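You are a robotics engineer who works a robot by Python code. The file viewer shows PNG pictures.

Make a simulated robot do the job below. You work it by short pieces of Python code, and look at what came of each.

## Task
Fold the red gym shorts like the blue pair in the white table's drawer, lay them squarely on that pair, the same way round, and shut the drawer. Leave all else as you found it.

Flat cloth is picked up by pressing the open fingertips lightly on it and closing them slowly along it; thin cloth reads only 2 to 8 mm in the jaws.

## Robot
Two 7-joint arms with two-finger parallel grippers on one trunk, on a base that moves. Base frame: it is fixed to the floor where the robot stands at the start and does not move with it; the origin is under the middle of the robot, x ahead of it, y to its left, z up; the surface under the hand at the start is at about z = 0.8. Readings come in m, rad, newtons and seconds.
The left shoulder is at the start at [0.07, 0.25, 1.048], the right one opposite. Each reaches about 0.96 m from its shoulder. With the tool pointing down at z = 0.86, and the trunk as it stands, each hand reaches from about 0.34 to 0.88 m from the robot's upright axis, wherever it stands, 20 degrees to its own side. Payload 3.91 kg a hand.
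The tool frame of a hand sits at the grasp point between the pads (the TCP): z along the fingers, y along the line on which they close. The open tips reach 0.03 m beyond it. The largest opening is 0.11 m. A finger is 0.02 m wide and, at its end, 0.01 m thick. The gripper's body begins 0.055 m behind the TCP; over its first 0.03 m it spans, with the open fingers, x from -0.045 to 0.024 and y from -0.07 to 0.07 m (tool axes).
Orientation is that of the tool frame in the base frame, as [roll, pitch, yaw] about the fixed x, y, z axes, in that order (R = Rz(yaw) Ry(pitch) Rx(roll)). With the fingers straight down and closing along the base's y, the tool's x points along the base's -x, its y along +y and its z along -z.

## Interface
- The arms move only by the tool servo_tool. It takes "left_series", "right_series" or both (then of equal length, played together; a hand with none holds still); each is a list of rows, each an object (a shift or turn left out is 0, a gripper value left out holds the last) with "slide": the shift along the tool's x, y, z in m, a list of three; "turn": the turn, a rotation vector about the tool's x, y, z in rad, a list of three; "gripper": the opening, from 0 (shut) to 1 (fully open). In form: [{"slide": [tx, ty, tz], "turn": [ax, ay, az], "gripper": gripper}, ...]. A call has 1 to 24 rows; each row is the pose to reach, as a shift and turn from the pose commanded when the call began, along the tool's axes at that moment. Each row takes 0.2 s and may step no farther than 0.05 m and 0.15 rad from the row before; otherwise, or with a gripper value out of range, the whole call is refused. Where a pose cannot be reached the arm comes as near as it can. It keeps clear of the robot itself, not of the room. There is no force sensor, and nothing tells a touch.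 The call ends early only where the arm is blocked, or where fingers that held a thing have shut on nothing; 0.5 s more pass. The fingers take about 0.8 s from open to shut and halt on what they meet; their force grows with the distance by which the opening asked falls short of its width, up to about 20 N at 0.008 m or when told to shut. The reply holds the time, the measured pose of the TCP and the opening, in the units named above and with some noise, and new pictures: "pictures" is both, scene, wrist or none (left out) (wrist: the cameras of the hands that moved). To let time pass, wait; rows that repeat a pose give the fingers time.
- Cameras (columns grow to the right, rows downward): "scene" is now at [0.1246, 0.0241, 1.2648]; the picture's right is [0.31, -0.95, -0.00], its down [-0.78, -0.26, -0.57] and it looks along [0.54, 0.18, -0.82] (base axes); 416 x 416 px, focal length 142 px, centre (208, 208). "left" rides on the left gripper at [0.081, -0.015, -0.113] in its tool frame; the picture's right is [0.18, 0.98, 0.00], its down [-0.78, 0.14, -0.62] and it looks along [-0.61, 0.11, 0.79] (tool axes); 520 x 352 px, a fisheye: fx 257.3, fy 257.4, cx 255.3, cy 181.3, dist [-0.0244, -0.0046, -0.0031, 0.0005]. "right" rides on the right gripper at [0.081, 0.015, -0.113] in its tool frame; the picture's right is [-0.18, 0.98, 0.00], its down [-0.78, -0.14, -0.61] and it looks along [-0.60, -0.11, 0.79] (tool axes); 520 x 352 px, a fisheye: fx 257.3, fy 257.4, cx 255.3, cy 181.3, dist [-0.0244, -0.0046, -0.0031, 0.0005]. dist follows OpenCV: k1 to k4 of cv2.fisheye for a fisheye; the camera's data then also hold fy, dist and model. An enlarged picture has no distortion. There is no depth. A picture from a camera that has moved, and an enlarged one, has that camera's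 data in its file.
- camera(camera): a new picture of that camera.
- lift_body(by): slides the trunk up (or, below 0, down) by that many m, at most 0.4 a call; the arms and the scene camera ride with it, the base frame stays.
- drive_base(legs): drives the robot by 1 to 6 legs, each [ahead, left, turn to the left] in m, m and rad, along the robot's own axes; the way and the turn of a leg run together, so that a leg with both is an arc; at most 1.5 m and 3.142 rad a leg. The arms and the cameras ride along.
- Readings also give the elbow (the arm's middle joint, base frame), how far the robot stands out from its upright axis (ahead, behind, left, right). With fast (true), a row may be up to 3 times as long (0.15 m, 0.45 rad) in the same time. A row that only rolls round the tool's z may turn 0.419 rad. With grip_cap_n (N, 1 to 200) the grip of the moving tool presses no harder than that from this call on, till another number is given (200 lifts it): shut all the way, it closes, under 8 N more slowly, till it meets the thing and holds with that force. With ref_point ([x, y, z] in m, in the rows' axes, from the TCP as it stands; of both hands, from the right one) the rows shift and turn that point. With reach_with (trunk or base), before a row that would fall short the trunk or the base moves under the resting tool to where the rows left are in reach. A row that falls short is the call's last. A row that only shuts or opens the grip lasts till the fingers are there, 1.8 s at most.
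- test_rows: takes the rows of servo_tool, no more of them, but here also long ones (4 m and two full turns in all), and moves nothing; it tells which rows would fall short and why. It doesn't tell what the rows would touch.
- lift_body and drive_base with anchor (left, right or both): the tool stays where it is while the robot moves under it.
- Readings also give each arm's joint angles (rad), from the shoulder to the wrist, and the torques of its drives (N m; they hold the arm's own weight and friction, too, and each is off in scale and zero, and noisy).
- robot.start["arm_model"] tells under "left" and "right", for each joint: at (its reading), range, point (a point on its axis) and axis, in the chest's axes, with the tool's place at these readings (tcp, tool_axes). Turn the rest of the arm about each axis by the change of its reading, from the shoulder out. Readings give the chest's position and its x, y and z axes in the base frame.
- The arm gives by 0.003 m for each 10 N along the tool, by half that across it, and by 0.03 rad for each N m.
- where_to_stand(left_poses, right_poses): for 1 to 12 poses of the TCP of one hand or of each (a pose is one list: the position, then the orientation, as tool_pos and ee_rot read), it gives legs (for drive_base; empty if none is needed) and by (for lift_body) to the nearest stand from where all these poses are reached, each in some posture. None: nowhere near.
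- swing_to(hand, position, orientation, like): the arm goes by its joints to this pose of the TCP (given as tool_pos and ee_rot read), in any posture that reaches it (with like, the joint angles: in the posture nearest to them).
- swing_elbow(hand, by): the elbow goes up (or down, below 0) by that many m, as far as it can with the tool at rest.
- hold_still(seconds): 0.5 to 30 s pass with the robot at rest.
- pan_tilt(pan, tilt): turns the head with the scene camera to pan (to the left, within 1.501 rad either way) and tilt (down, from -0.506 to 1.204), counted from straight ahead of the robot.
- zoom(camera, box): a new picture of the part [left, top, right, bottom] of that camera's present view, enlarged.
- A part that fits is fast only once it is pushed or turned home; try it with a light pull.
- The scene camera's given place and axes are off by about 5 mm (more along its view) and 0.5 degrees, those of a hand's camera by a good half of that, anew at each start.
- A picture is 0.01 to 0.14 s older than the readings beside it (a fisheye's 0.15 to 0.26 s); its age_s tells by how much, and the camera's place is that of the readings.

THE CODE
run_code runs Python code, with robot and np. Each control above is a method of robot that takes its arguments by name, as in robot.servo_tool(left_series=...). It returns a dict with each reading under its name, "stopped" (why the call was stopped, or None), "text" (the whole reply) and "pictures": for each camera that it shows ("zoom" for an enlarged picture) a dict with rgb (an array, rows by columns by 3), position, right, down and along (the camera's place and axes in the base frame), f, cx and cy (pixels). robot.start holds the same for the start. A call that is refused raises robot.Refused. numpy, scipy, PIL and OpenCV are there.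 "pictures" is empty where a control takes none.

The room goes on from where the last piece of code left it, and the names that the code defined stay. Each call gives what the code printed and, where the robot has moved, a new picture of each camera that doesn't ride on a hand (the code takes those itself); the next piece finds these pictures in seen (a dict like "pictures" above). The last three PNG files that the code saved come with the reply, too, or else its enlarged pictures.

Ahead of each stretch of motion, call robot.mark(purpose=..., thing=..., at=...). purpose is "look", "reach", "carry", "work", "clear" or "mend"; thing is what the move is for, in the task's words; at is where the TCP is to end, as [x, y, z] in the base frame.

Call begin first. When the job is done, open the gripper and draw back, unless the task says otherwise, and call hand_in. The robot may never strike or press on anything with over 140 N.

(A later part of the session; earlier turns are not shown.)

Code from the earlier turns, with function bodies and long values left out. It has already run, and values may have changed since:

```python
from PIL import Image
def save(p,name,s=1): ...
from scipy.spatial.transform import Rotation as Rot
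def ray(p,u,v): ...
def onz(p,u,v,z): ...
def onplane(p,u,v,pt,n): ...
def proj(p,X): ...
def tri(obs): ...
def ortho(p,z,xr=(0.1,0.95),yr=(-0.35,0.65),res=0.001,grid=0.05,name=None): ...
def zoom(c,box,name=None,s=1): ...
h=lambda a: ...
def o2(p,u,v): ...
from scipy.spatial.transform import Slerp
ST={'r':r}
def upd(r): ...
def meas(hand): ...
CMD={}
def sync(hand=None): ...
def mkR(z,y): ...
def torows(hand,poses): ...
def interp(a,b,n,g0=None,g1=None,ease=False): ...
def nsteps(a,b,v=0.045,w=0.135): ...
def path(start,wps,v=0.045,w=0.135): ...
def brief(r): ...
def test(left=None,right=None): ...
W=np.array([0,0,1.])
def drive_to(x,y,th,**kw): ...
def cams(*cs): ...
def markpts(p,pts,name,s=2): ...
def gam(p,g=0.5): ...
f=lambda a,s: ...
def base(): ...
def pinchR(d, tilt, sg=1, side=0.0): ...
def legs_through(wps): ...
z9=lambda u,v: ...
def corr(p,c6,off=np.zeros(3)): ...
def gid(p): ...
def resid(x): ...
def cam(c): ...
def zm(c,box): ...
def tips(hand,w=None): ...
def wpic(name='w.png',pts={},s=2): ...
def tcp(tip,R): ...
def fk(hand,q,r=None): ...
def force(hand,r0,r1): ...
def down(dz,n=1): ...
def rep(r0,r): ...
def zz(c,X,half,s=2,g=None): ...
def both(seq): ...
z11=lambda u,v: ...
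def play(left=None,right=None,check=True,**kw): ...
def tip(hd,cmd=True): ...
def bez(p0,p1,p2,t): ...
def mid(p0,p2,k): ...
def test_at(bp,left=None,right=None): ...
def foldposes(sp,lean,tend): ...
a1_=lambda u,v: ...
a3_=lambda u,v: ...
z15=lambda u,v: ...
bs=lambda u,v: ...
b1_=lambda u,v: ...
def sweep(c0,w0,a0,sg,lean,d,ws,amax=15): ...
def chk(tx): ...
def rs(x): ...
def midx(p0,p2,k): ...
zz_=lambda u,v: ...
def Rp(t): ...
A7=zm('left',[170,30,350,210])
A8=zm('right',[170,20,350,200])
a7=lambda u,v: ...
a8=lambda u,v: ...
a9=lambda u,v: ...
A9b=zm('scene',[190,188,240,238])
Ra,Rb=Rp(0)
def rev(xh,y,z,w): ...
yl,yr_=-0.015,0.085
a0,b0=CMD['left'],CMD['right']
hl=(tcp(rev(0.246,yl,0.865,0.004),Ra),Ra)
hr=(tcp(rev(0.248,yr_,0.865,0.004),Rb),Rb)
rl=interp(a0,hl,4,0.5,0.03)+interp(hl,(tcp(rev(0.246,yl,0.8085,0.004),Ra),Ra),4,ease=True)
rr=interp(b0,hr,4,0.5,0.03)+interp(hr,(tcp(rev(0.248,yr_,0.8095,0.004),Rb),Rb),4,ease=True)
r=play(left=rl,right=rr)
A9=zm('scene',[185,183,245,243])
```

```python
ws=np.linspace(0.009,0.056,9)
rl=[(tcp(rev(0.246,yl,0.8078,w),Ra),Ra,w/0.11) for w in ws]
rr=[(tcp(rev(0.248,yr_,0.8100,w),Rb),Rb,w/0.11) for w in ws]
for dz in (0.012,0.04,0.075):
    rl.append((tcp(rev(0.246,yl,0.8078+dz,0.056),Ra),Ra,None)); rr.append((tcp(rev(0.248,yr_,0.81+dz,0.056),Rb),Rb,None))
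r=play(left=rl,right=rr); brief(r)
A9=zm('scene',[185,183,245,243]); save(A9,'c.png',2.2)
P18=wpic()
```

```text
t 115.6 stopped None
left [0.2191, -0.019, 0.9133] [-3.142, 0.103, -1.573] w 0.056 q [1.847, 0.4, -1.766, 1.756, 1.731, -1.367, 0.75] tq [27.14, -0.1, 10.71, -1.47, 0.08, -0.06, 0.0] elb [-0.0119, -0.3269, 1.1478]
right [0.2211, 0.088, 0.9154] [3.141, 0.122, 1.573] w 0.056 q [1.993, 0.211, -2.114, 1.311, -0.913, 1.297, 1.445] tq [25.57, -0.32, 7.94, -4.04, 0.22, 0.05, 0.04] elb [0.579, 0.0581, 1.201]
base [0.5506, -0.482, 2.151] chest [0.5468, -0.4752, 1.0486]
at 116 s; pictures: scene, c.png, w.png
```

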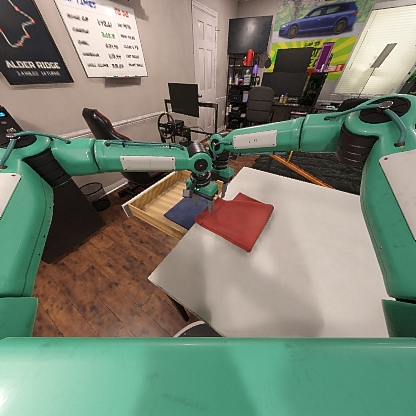

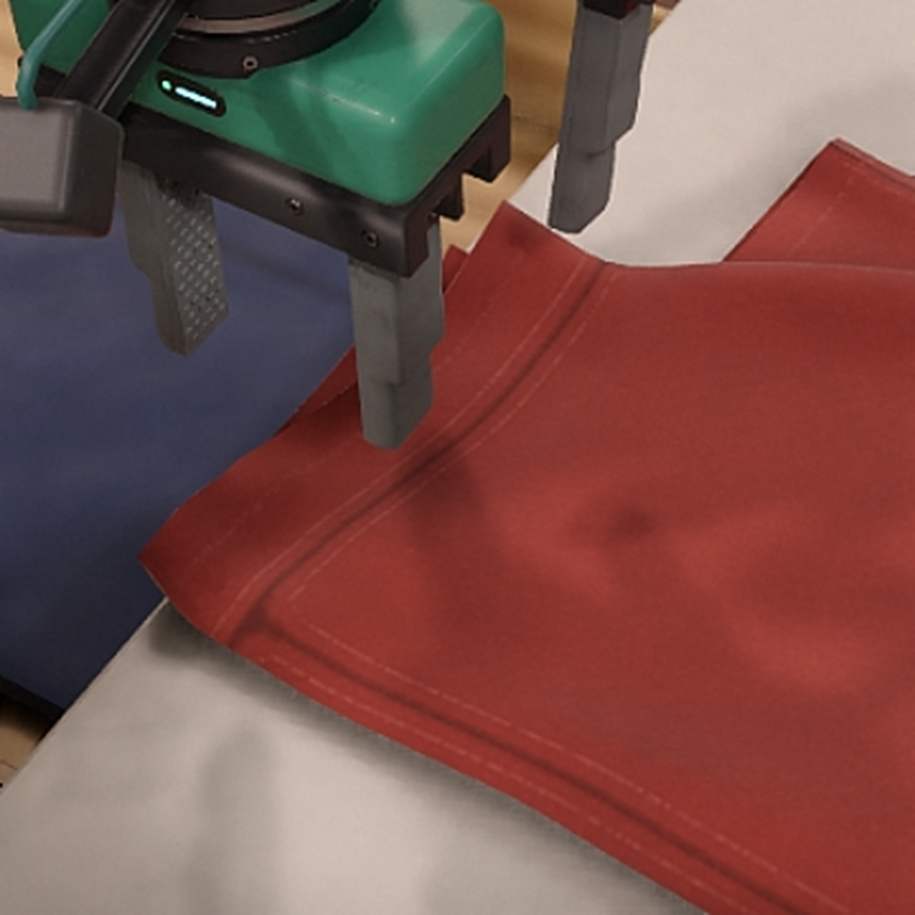

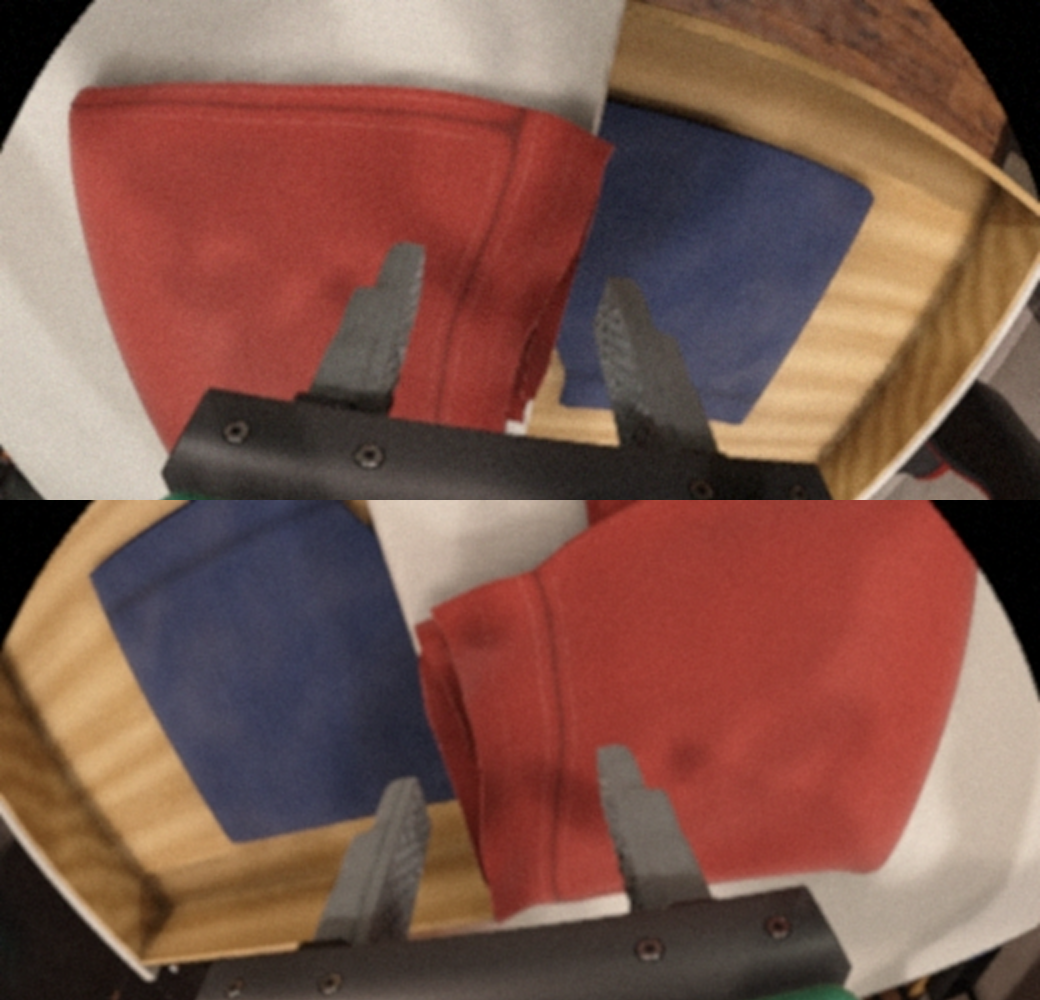

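```python
dF=np.array([np.cos(np.radians(178.8)),np.sin(np.radians(178.8)),0])
Ra=pinchR(dF,11.6,1,0); Rb=pinchR(dF,11.6,-1,0)
gl=np.array([0.4475,-0.010,0.8072]); gr=np.array([0.4505,0.133,0.8082])
N=10; rl=[];rr=[]
for hd,g_,R_,out in (('left',gl,Ra,rl),('right',gr,Rb,rr)):
    p0,R0=CMD[hd]; sl=Slerp([0,1],Rot.concatenate([R0,R_])); p2=tcp(g_+0.055*W,R_)
    for i in range(1,N+1):
        t=i/N; e_=0.4*t+0.6*(3*t*t-2*t**3)
        out.append((bez(p0,np.array([0.40,p2[1],0.925]),p2,e_),sl(e_),0.545))
Z18=zm('scene',[180,165,290,275]); ortho(Z18,0.815,xr=(0.1,0.6),yr=(-0.15,0.35),res=0.0006,name='c.png')
robot.mark(purpose="reach",thing="folded red gym shorts",at=list(map(float,tcp(gl,Ra))))
r=play(left=rl,right=rr); brief(r)
P19=wpic(pts={'left':[gl+0.03*dF+0.007*W,gl-0.03*dF-0.006*W],'right':[gr+0.03*dF+0.007*W,gr-0.03*dF-0.006*W]})
Z19=zm('scene',[115,155,235,275]); save(gam(Z19,0.7),'a.png',2.3)
```

```text
t 118.8 stopped None
left [0.4516, -0.0105, 0.8922] [2.937, 0.002, -1.595] w 0.06 q [1.885, -0.185, -1.772, 1.571, 1.789, -1.503, 1.1] tq [23.06, 4.04, 10.44, -1.82, -0.01, -0.31, -0.08] elb [0.177, -0.1941, 1.165]
right [0.4552, 0.1319, 0.893] [-2.941, 0.005, 1.549] w 0.06 q [2.105, 0.902, -2.168, 1.932, -1.302, 1.112, 1.492] tq [17.93, -5.89, 9.01, -1.46, 0.01, -0.2, 0.15] elb [0.8499, 0.0749, 1.172]
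base [0.5506, -0.482, 2.151] chest [0.5488, -0.4744, 1.0481]
at 119 s; pictures: scene, c.png, w.png, a.png
```

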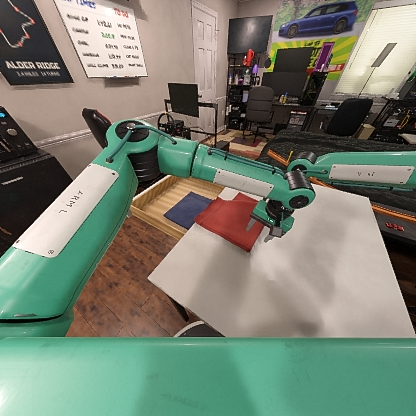

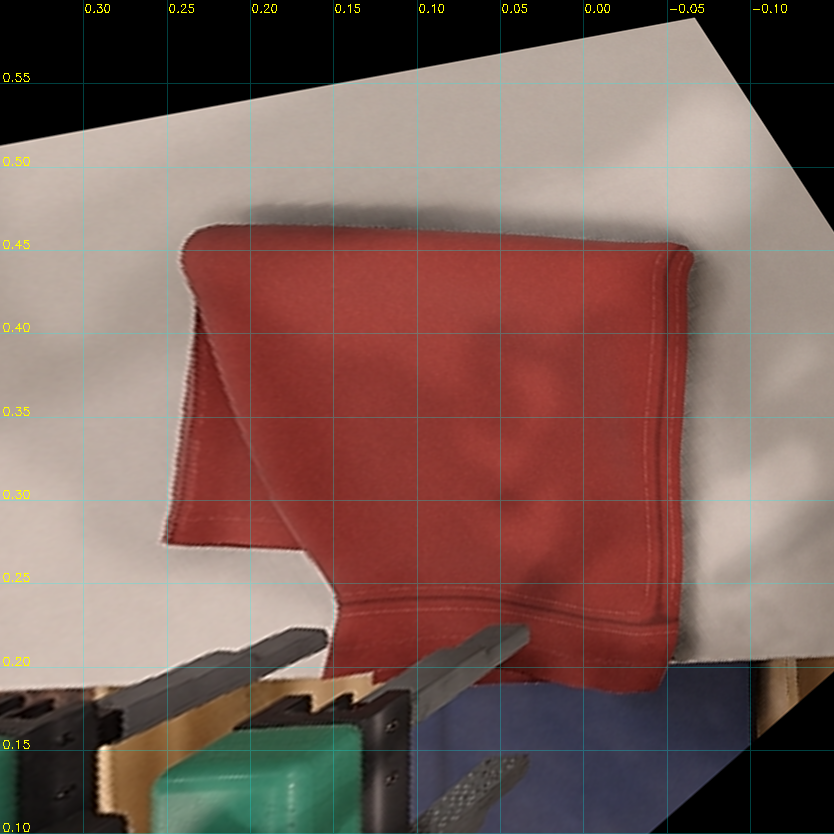

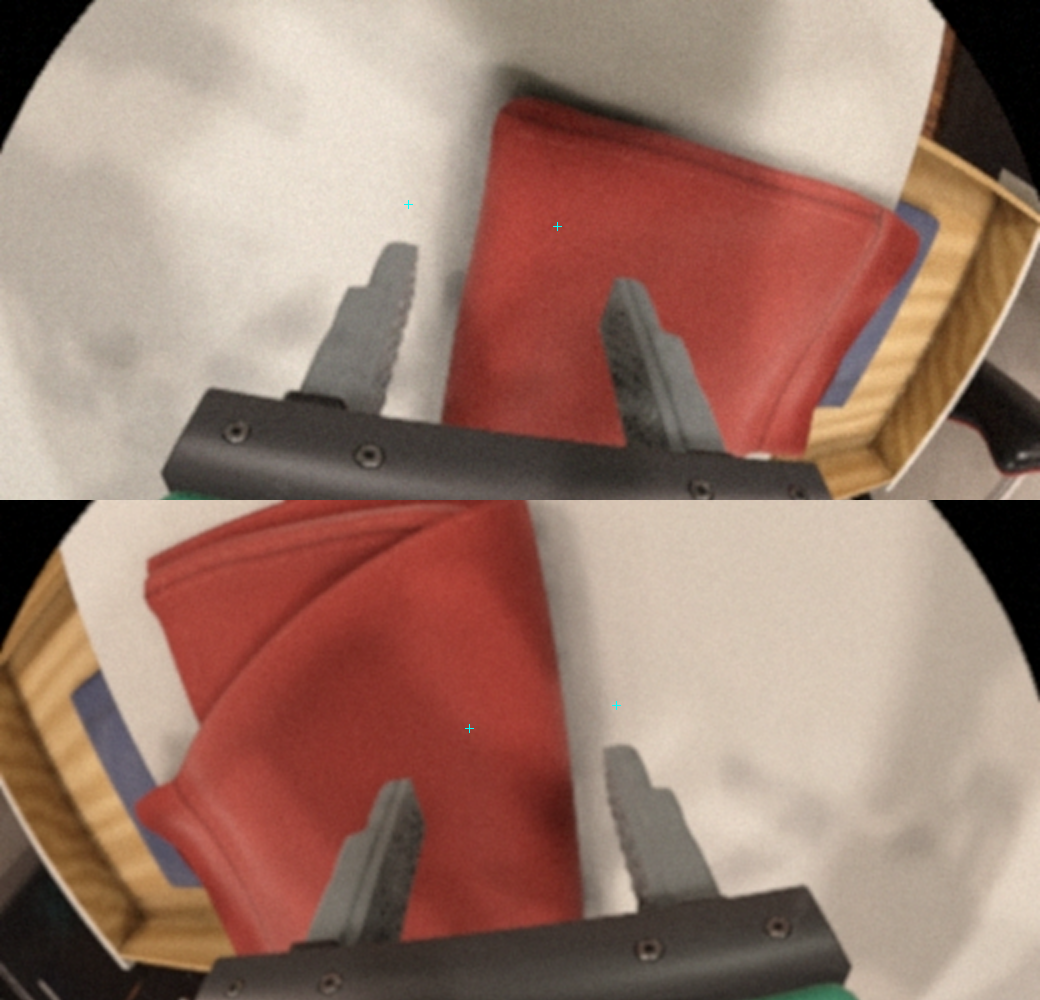

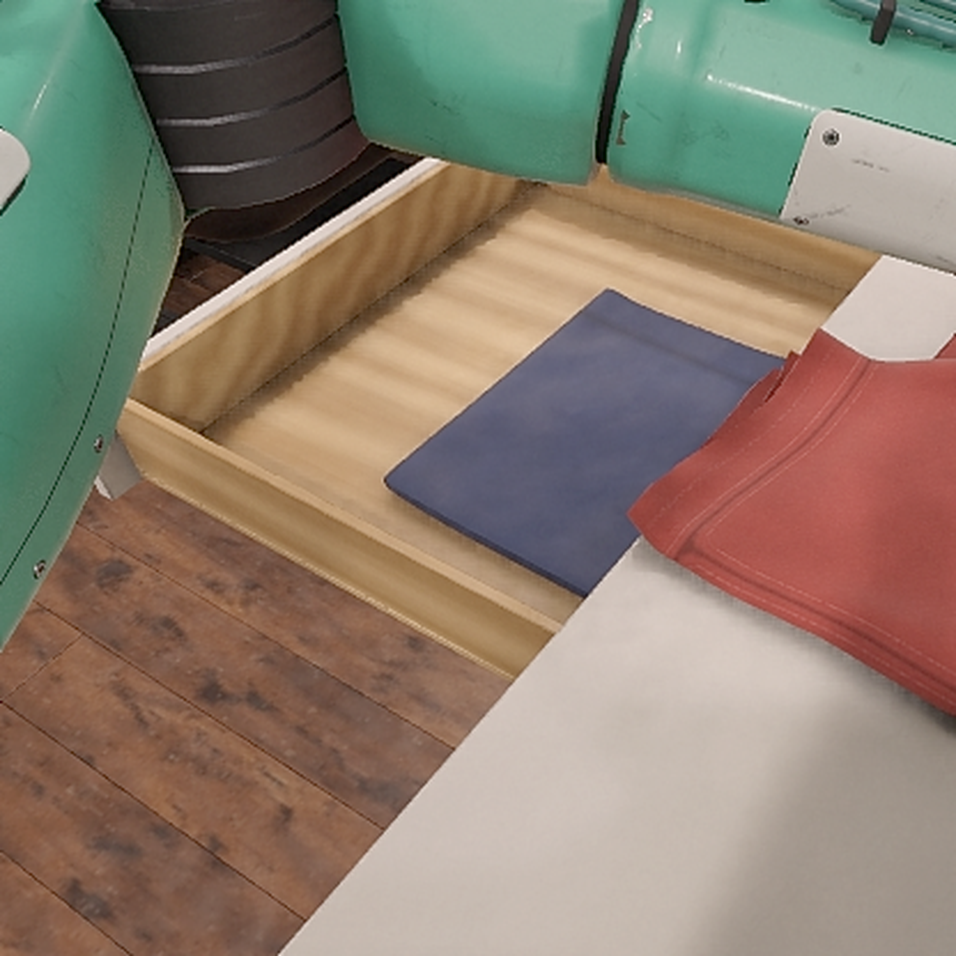

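```python
dF=np.array([np.cos(np.radians(177.8)),np.sin(np.radians(177.8)),0])
Ra=pinchR(dF,11.6,1,0); Rb=pinchR(dF,11.6,-1,0)
gl=np.array([0.4395,-0.010,0.8078]); gr=np.array([0.4445,0.133,0.8086])
r0=play(left=interp(CMD['left'],(tcp(gl+0.014*W,Ra),Ra),3),right=interp(CMD['right'],(tcp(gr+0.014*W,Rb),Rb),3))
r=play(left=interp(CMD['left'],(tcp(gl,Ra),Ra),2),right=interp(CMD['right'],(tcp(gr,Rb),Rb),2)); rep(r0,r)
A5=zm('right',[170,20,350,200]); save(A5,'a.png',1.6)
A6=zm('left',[170,20,350,200]); save(A6,'b.png',1.6)
```

```text
left err [-0.0013 -0.0005  0.002 ] F [-0.5  0.2  7.7] w 0.06
right err [-0.0011 -0.0008  0.0022] F [ 1.8 -1.   3.9] w 0.06
at 121 s; pictures: scene, a.png, b.png
```

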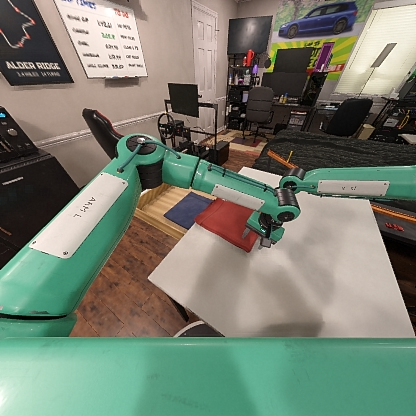

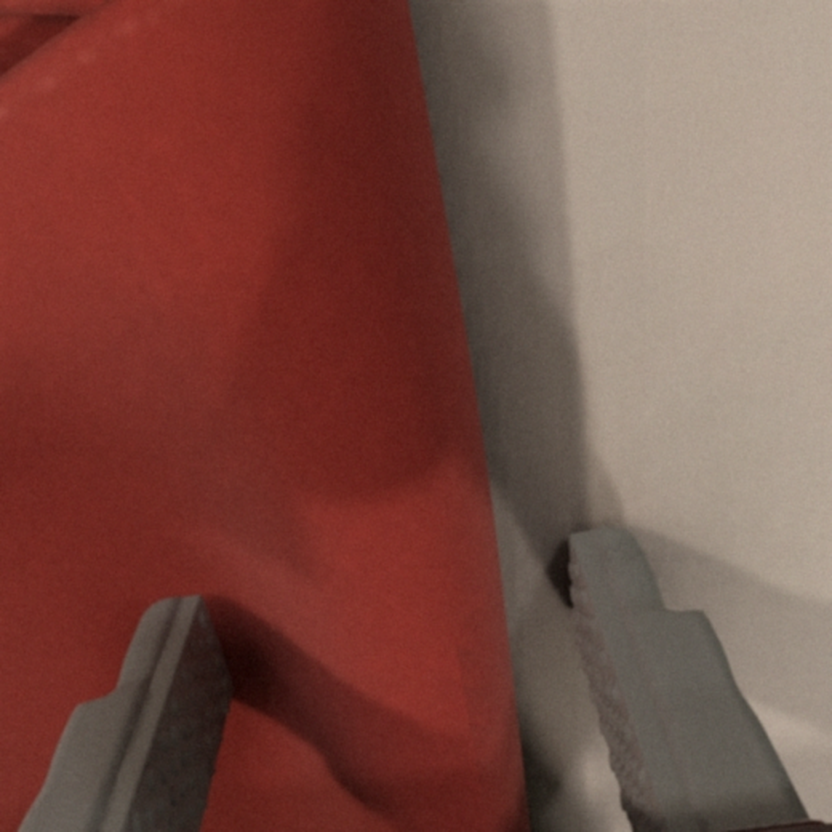

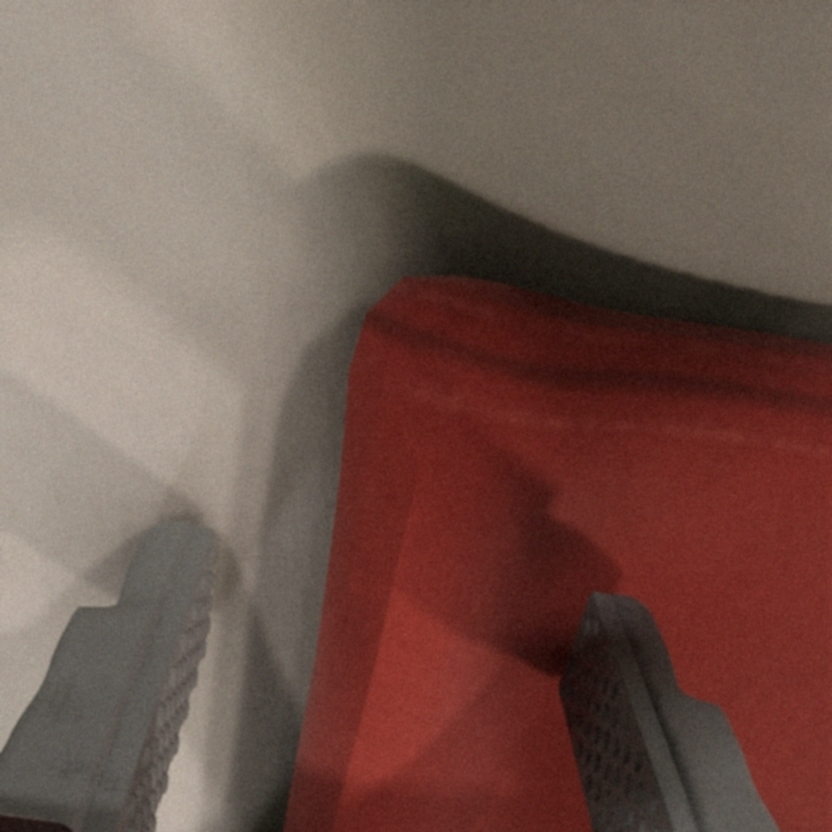

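```python
ws=np.linspace(0.056,0.018,11)
rl=sweep(gl,0.06,11.6,1,0,dF,ws,amax=30); rr=sweep(gr,0.06,11.6,-1,0,dF,ws,amax=30)
rl.append((rl[-1][0],rl[-1][1],0.0)); rr.append((rr[-1][0],rr[-1][1],0.0))
r=play(left=rl,right=rr); brief(r); rep(r0,r)
A5=zm('right',[150,0,370,220]); save(A5,'a.png',1.6)
A6=zm('left',[150,0,370,220]); save(A6,'b.png',1.6)
Z=zm('scene',[195,185,285,275]); save(Z,'c.png',2.1)
```

```text
t 123.9 stopped None
left [0.4309, -0.01, 0.8374] [2.611, 0.004, -1.609] w 0.0116 q [1.89, -0.33, -1.96, 1.522, 1.693, -1.593, 1.147] tq [20.87, 5.14, 6.88, -1.72, 0.04, -0.49, -0.03] elb [0.231, -0.1777, 1.1592]
right [0.4363, 0.1321, 0.8383] [-2.611, -0.002, 1.533] w 0.0113 q [1.904, 1.025, -2.112, 1.995, -1.492, 0.74, 1.517] tq [14.07, -4.28, 6.91, -0.58, -0.09, -0.03, 0.08] elb [0.8829, 0.0771, 1.1129]
base [0.5506, -0.4819, 2.151] chest [0.5494, -0.4752, 1.0495]
left err [-0.002  -0.0003  0.0021] F [5.2 0.2 8.2] w 0.0116
right err [-0.0016 -0.0012  0.0022] F [3.3 0.4 7.1] w 0.0113
at 124 s; pictures: scene, a.png, b.png, c.png
```

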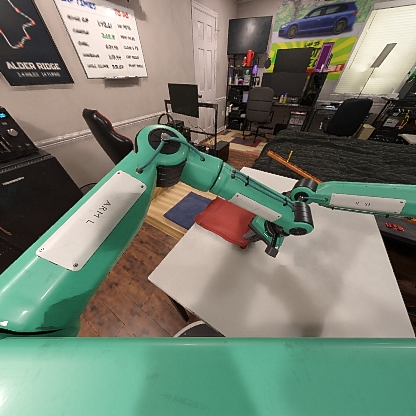

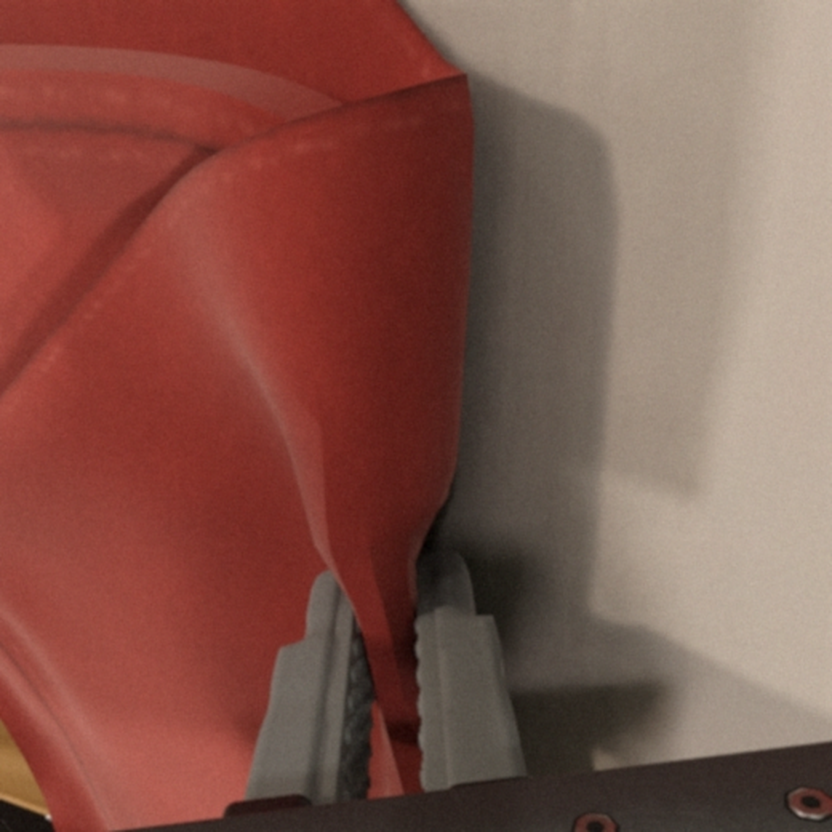

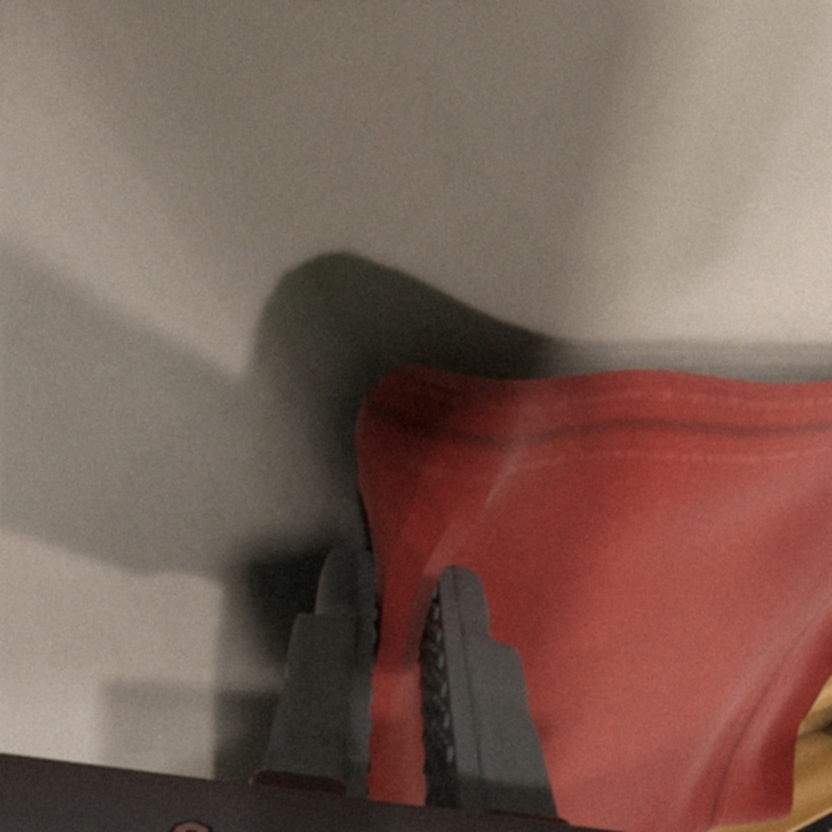

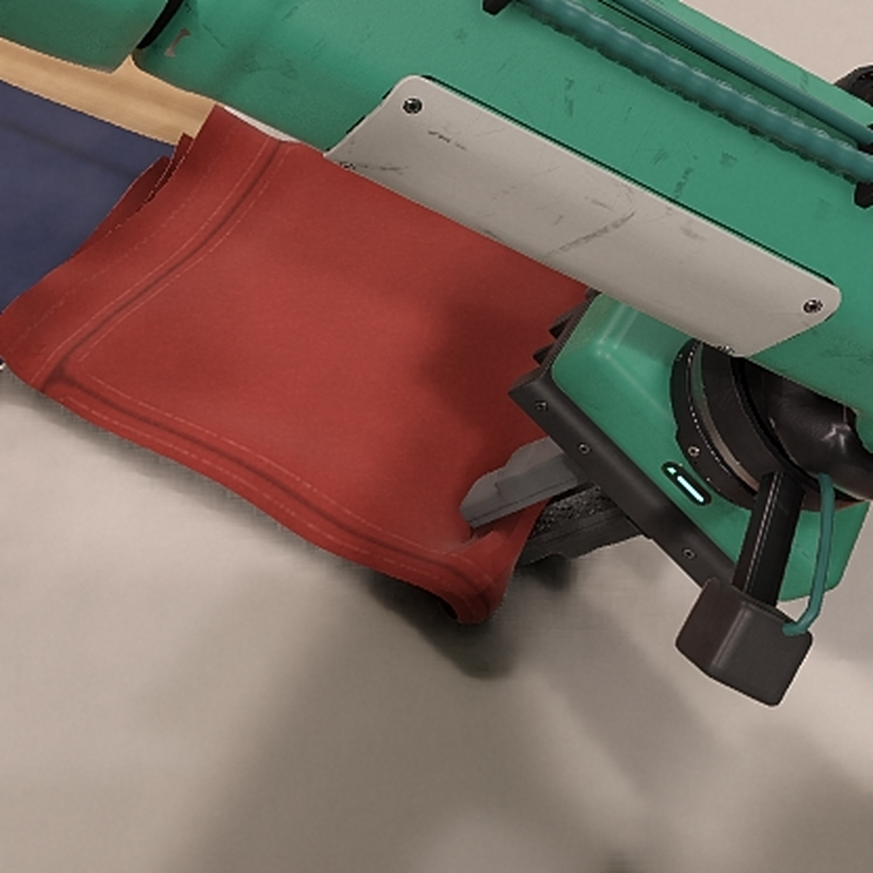

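```python
a0,b0=tip('left'),tip('right'); print(a0,b0)
GA,GB=a0.copy(),b0.copy()
seq=[]; N=14
for i in range(1,N+1):
    t=i/N; e_=0.3*t+0.7*(3*t*t-2*t**3)
    o=bez(np.zeros(3),0.01*dF+0.15*W,0.13*dF+0.27*W,e_); tl_=30*(1-e_)+3*e_
    seq.append((a0+o,pinchR(dF,tl_,1,0),b0+o,pinchR(dF,tl_,-1,0),None))
robot.mark(purpose="carry",thing="folded red gym shorts",at=list(map(float,tcp(seq[-1][0],seq[-1][1]))))
r=play(**both(seq)); brief(r)
Z=zm('scene',[130,110,290,270]); save(Z,'a.png',2.1)
P20=wpic()
```

```text
[ 0.41792289 -0.00917109  0.80933234] [0.42292289 0.13382891 0.81013234]
t 127.3 stopped None
left [0.2878, -0.0054, 1.1092] [3.089, 0.0, -1.609] w 0.0081 q [2.072, 0.182, -1.564, 1.457, 2.009, -1.749, 0.691] tq [26.71, 2.48, 9.95, -2.47, 0.07, -0.2, -0.02] elb [0.0679, -0.2928, 1.2391]
right [0.2935, 0.1375, 1.1107] [-3.088, -0.003, 1.532] w 0.0104 q [2.199, 0.389, -1.932, 1.288, -0.993, 1.593, 1.428] tq [24.05, -1.5, 6.96, -4.95, -0.05, -0.07, 0.22] elb [0.6651, 0.0491, 1.2639]
base [0.5506, -0.482, 2.151] chest [0.5473, -0.4748, 1.0476]
at 128 s; pictures: scene, a.png, w.png
```

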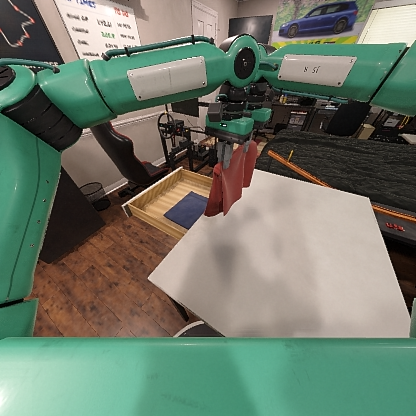

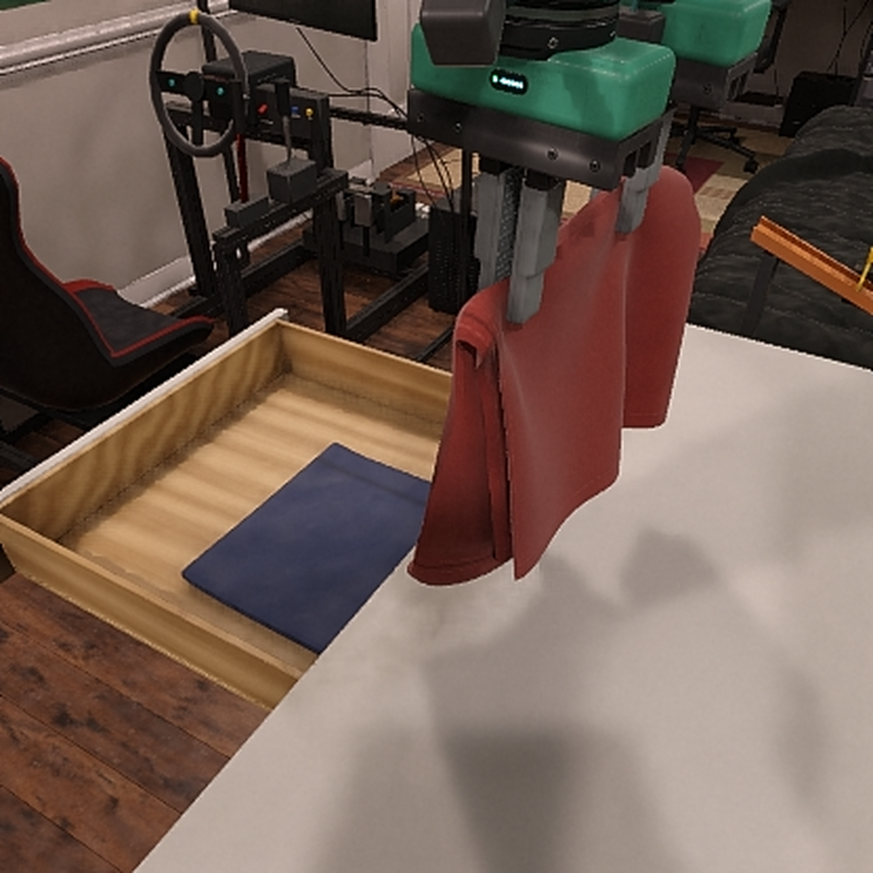

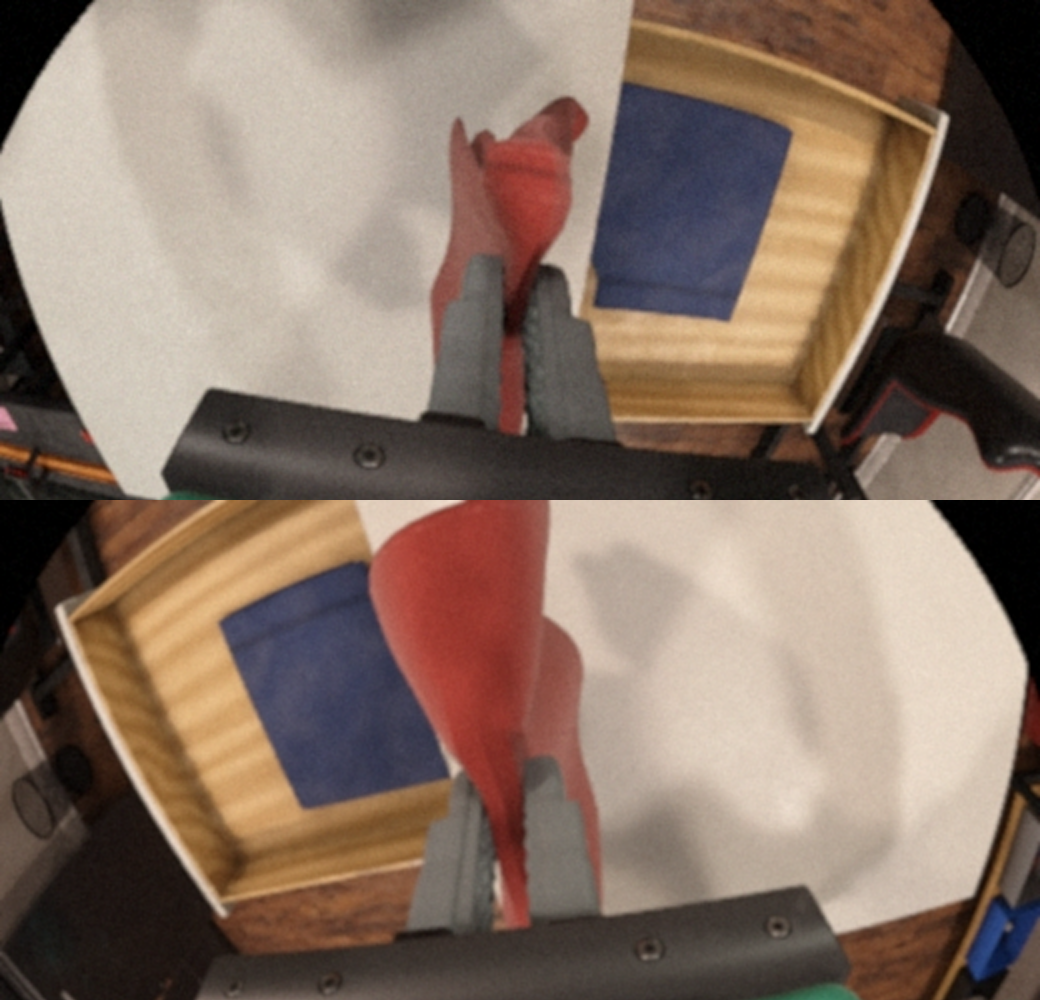

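```python
a0,b0=tip('left'),tip('right'); c0=(a0+b0)/2; half=(b0-a0)/2
b,fw,lf=base(); c1=b+0.65*fw-0.055*lf; c1[2]=c0[2]
ang=ST['r']['robot x, y, heading'][2]-np.radians(177.8)
seq=[]; N=11
for i in range(1,N+1):
    t=i/N; e_=0.4*t+0.6*(3*t*t-2*t**3); Rz=Rot.from_rotvec([0,0,ang*e_]); c=c0+(c1-c0)*e_; d_=Rz.apply(dF)
    seq.append((c-Rz.apply(half),pinchR(d_,3+3*e_,1,0),c+Rz.apply(half),pinchR(d_,3+3*e_,-1,0),None))
robot.mark(purpose="carry",thing="folded red gym shorts",at=[-0.08,0.11,1.11])
r=play(**both(seq))
r=upd(robot.drive_base(legs=legs_through([(0.27,-0.74,1.87),(-0.06,-0.54,1.59)]))); sync(); brief(r)
Z=zm('scene',[108,100,328,320]); save(Z,'a.png',2.2)
P21=wpic()
```

```text
t 135.3 stopped None
left [-0.0927, 0.1101, 1.1085] [3.039, 0.004, -3.119] w 0.0078 q [1.96, 0.244, -1.501, 1.264, 1.796, -1.778, -0.51] tq [30.22, 1.2, 10.05, -1.26, 0.1, 0.0, -0.01] elb [-0.3941, -0.107, 1.1991]
right [0.0511, 0.1129, 1.1098] [-3.039, -0.002, 0.019] w 0.0101 q [2.323, 0.372, -2.093, 1.384, -0.941, 1.471, 2.388] tq [23.56, -2.07, 7.43, -6.17, -0.06, 0.06, 0.12] elb [0.3139, -0.1741, 1.3]
base [-0.0586, -0.5315, 1.584] chest [-0.0597, -0.5289, 1.0478]
at 136 s; pictures: scene, a.png, w.png
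```

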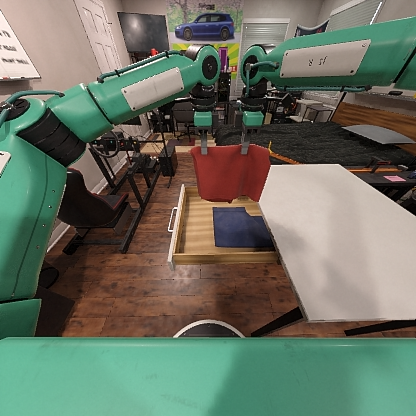

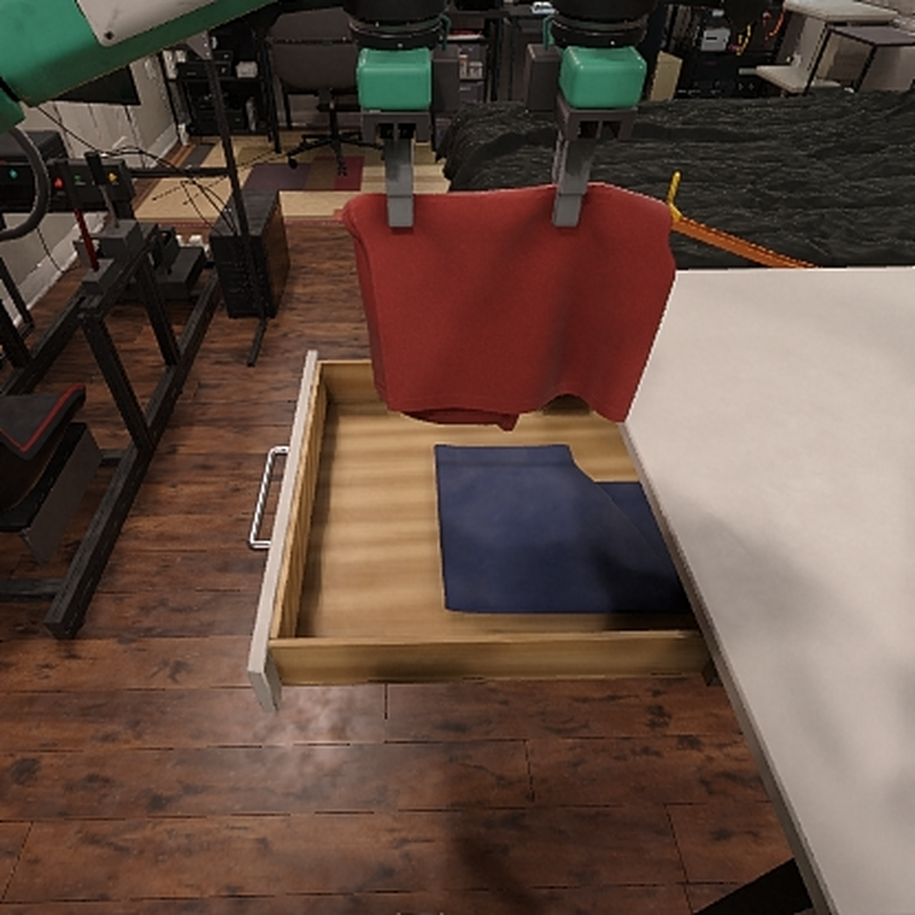

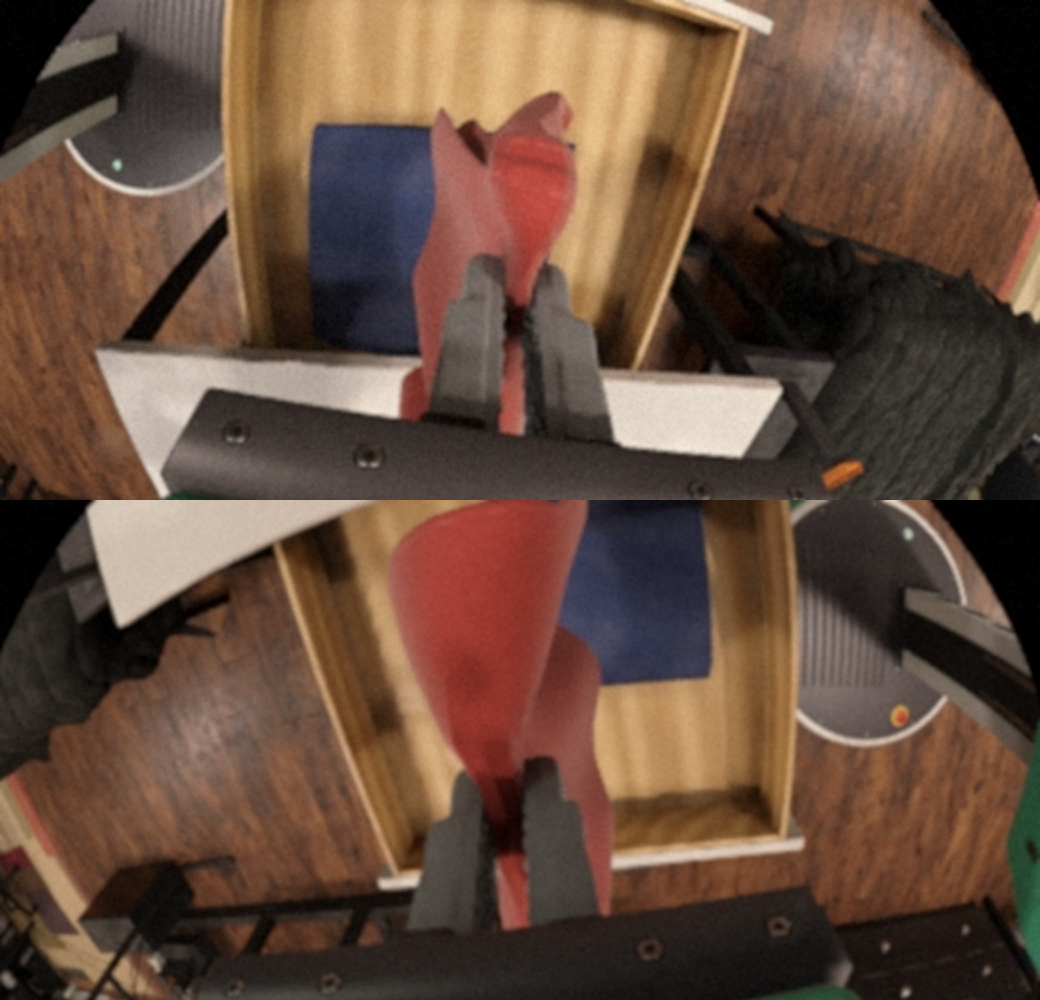

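```python
Z21=Z; l21,r21=P21['left'],P21['right']; l20,r20=P20['left'],P20['right']
z21=lambda u,v:(Z21,f(u,2.2),f(v,2.2))
ZB=zm('scene',[200,190,285,275]); save(gam(ZB,0.6),'a.png',2.3)
print('blue fold centre',tri([z21(446,608),o2(l21,316,126),o2(r21,712,677-500),o2(l20,793,131),o2(r20,304,808-500)]))
print('blue waist centre',tri([z21(434,446),o2(l20,729,320),o2(r20,220,622-500)]))
print('blue waist side',tri([z21(568,446),o2(l20,595,307),o2(r20,361,561-500)]))
print('wall R top front',tri([z21(270,643),o2(r21,787,836-500),o2(r20,222,897-500),o2(l20,932,131)]))
print('wall L top front',tri([z21(320,361),o2(l21,742,32),o2(r21,395,875-500),o2(r20,72,619-500),o2(l20,810,421)]))
print('floor front L',tri([z21(329,403),o2(r20,108,622-500),o2(l20,797,385)]))
print('hem inner (outer leg)',tri([z21(388,409),o2(l21,442,108)]))
print('hem outer',z21(622,423) and onplane(*z21(622,423),[0,0.085,0],[0,1,0]))
print('waist side low',onplane(*z21(510,430),[0,0.135,0],[0,1,0]),'fold far',onplane(*z21(672,210),[0,0.11,0],[0,1,0]),'fold near',onplane(*z21(343,210),[0,0.11,0],[0,1,0]))
ortho(gam(ZB,0.6),0.708,xr=(-0.15,0.35),yr=(-0.15,0.35),res=0.0006,name='c.png');
```

```text
blue fold centre (array([-0.04183331, -0.04050459,  0.71109114]), array([0.0019, 0.0016, 0.0034, 0.0042, 0.002 ]))
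blue waist centre (array([-0.05302195,  0.22280624,  0.7065799 ]), array([0.0008, 0.0016, 0.0012]))
blue waist side (array([0.13623549, 0.22423946, 0.7091854 ]), array([0.0021, 0.0014, 0.002 ]))
wall R top front (array([-0.20716628, -0.11956411,  0.77171712]), array([0.0017, 0.0048, 0.0036, 0.0023]))
wall L top front (array([-0.22297663,  0.33258034,  0.7764134 ]), array([0.0009, 0.0014, 0.0033, 0.0013, 0.001 ]))
floor front L (array([-0.21215923,  0.30410154,  0.72367265]), array([0.0042, 0.0028, 0.0034]))
hem inner (outer leg) (array([-0.10482078,  0.08342749,  0.89018673]), array([0.0009, 0.0009]))
hem outer [0.14396495 0.085      0.87266068]
waist side low [0.03600511 0.135      0.81694618] fold far [0.1410733  0.11       1.08797779] fold near [-0.13630592  0.11        1.08708427]
at 138 s; pictures: a.png, c.png
```

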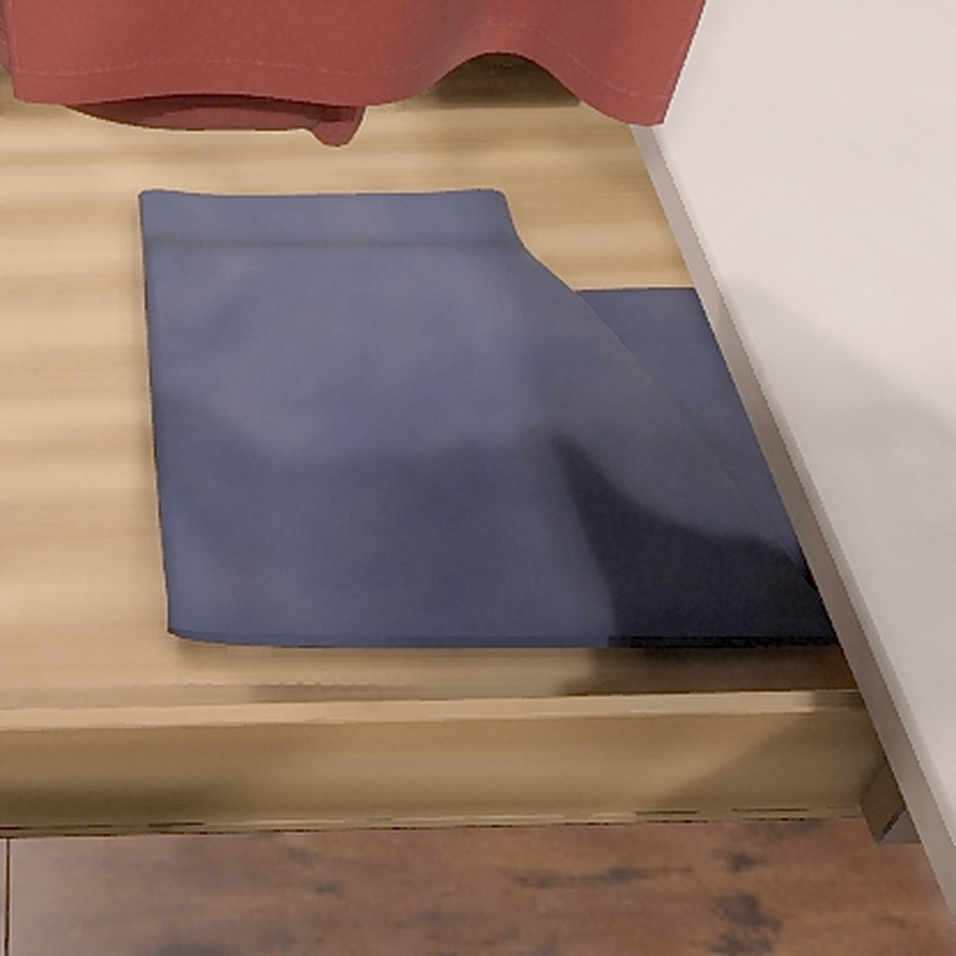

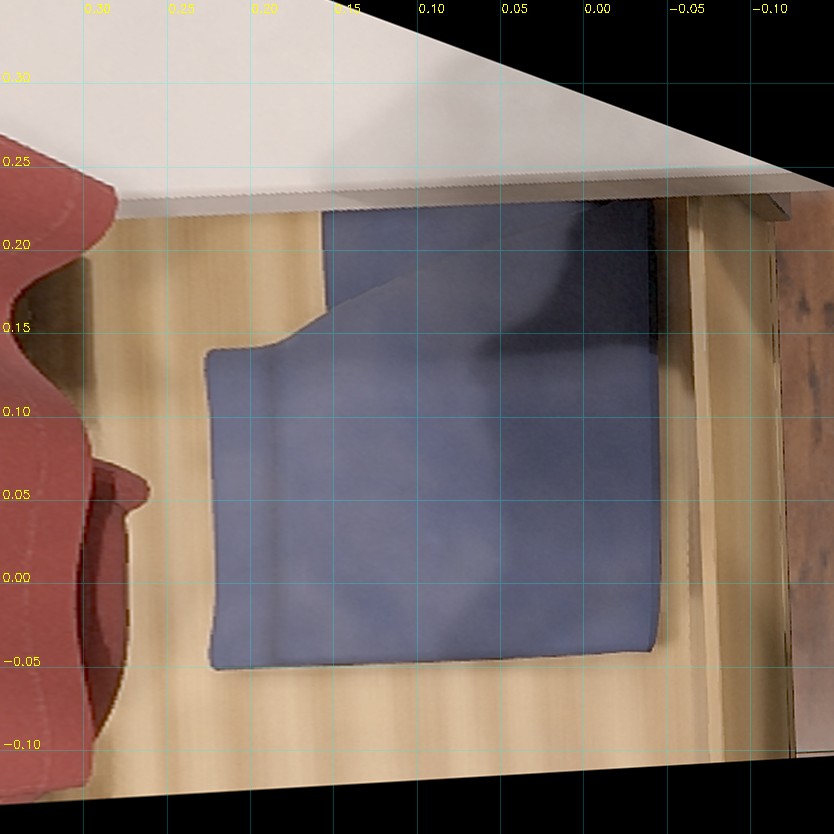

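```python
from scipy.interpolate import PchipInterpolator
hd_=np.radians(91.3); dD=np.array([np.cos(hd_),np.sin(hd_),0]); eD=np.array([np.sin(hd_),-np.cos(hd_),0])
a0,b0=tip('left'),tip('right'); sp=b0-a0; print(a0,b0,sp)
SP=eD*np.linalg.norm(sp[:2])+W*0.0008
def pose2(x,y,z,t,g=None):
    a=np.array([x,y,z]); return (a,pinchR(dD,t,1,0),a+SP,pinchR(dD,t,-1,0),g)
def spl(wp,step):
    wp=np.array(wp,float); s=np.r_[0,np.cumsum(np.linalg.norm(np.diff(wp[:,:3],axis=0),axis=1))]
    F=PchipInterpolator(s,wp); n=int(np.ceil(s[-1]/step)); t=np.arange(1,n+1)/n
    return F((0.6*t+0.4*(3*t*t-2*t**3))*s[-1])
wp1=[[a0[0],a0[1],a0[2],6],[-0.088,0.22,1.055,12],[-0.085,0.283,1.005,16],[-0.085,0.280,0.975,17],[-0.085,0.262,0.948,18],[-0.084,0.222,0.905,20],[-0.083,0.170,0.865,22]]
seq=[pose2(*w) for w in spl(wp1,0.02)]
print(len(seq),chk(test(**both(seq[:24]))))
print(chk(test(**both([pose2(-0.085,0.283,1.005,16),pose2(-0.083,0.17,0.865,22),pose2(-0.08,0.04,0.745,22),pose2(0.002,-0.018,0.733,22),pose2(0.002,-0.04,0.80,15)]))))
```

```text
[-0.09265007  0.1131743   1.07865798] [0.0511013  0.11597296 1.0799578 ] [0.14375137 0.00279867 0.00129982]
19 OK
OK
at 139 s; pictures: scene
```

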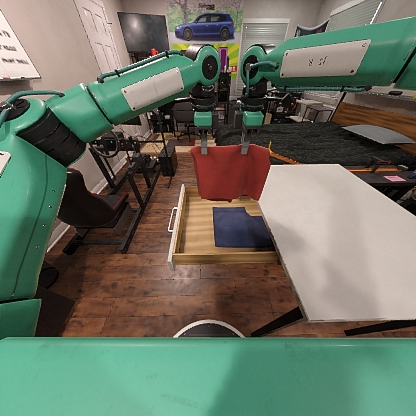

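```python
wp1=[[a0[0],a0[1],a0[2],6],[-0.088,0.215,1.06,11],[-0.086,0.270,1.012,14],[-0.086,0.272,0.980,16],[-0.085,0.257,0.950,18],[-0.084,0.220,0.907,20],[-0.083,0.170,0.865,22]]
seq=[pose2(*w) for w in spl(wp1,0.016)]
robot.mark(purpose="carry",thing="folded red gym shorts",at=[0.002,-0.029,0.761])
r=play(**both(seq)); brief(r)
Z=zm('scene',[165,150,295,280]); save(Z,'a.png',2.2)
P22=wpic()
```

```text
t 143.8 stopped None
left [-0.0821, 0.1581, 0.8929] [2.757, -0.004, -3.117] w 0.0078 q [1.728, 0.283, -1.73, 1.475, 1.363, -1.337, -0.328] tq [30.62, -0.12, 11.51, -0.84, -0.21, 0.04, -0.09] elb [-0.4092, -0.084, 1.106]
right [0.0614, 0.1615, 0.8936] [-2.758, 0.002, 0.019] w 0.0099 q [2.053, 0.431, -2.206, 1.62, -1.501, 0.97, 2.707] tq [23.45, -2.01, 8.52, -4.31, -0.35, -0.26, 0.13] elb [0.3359, -0.1239, 1.21]
base [-0.0586, -0.5315, 1.584] chest [-0.0595, -0.5292, 1.0481]
at 144 s; pictures: scene, a.png, w.png
```

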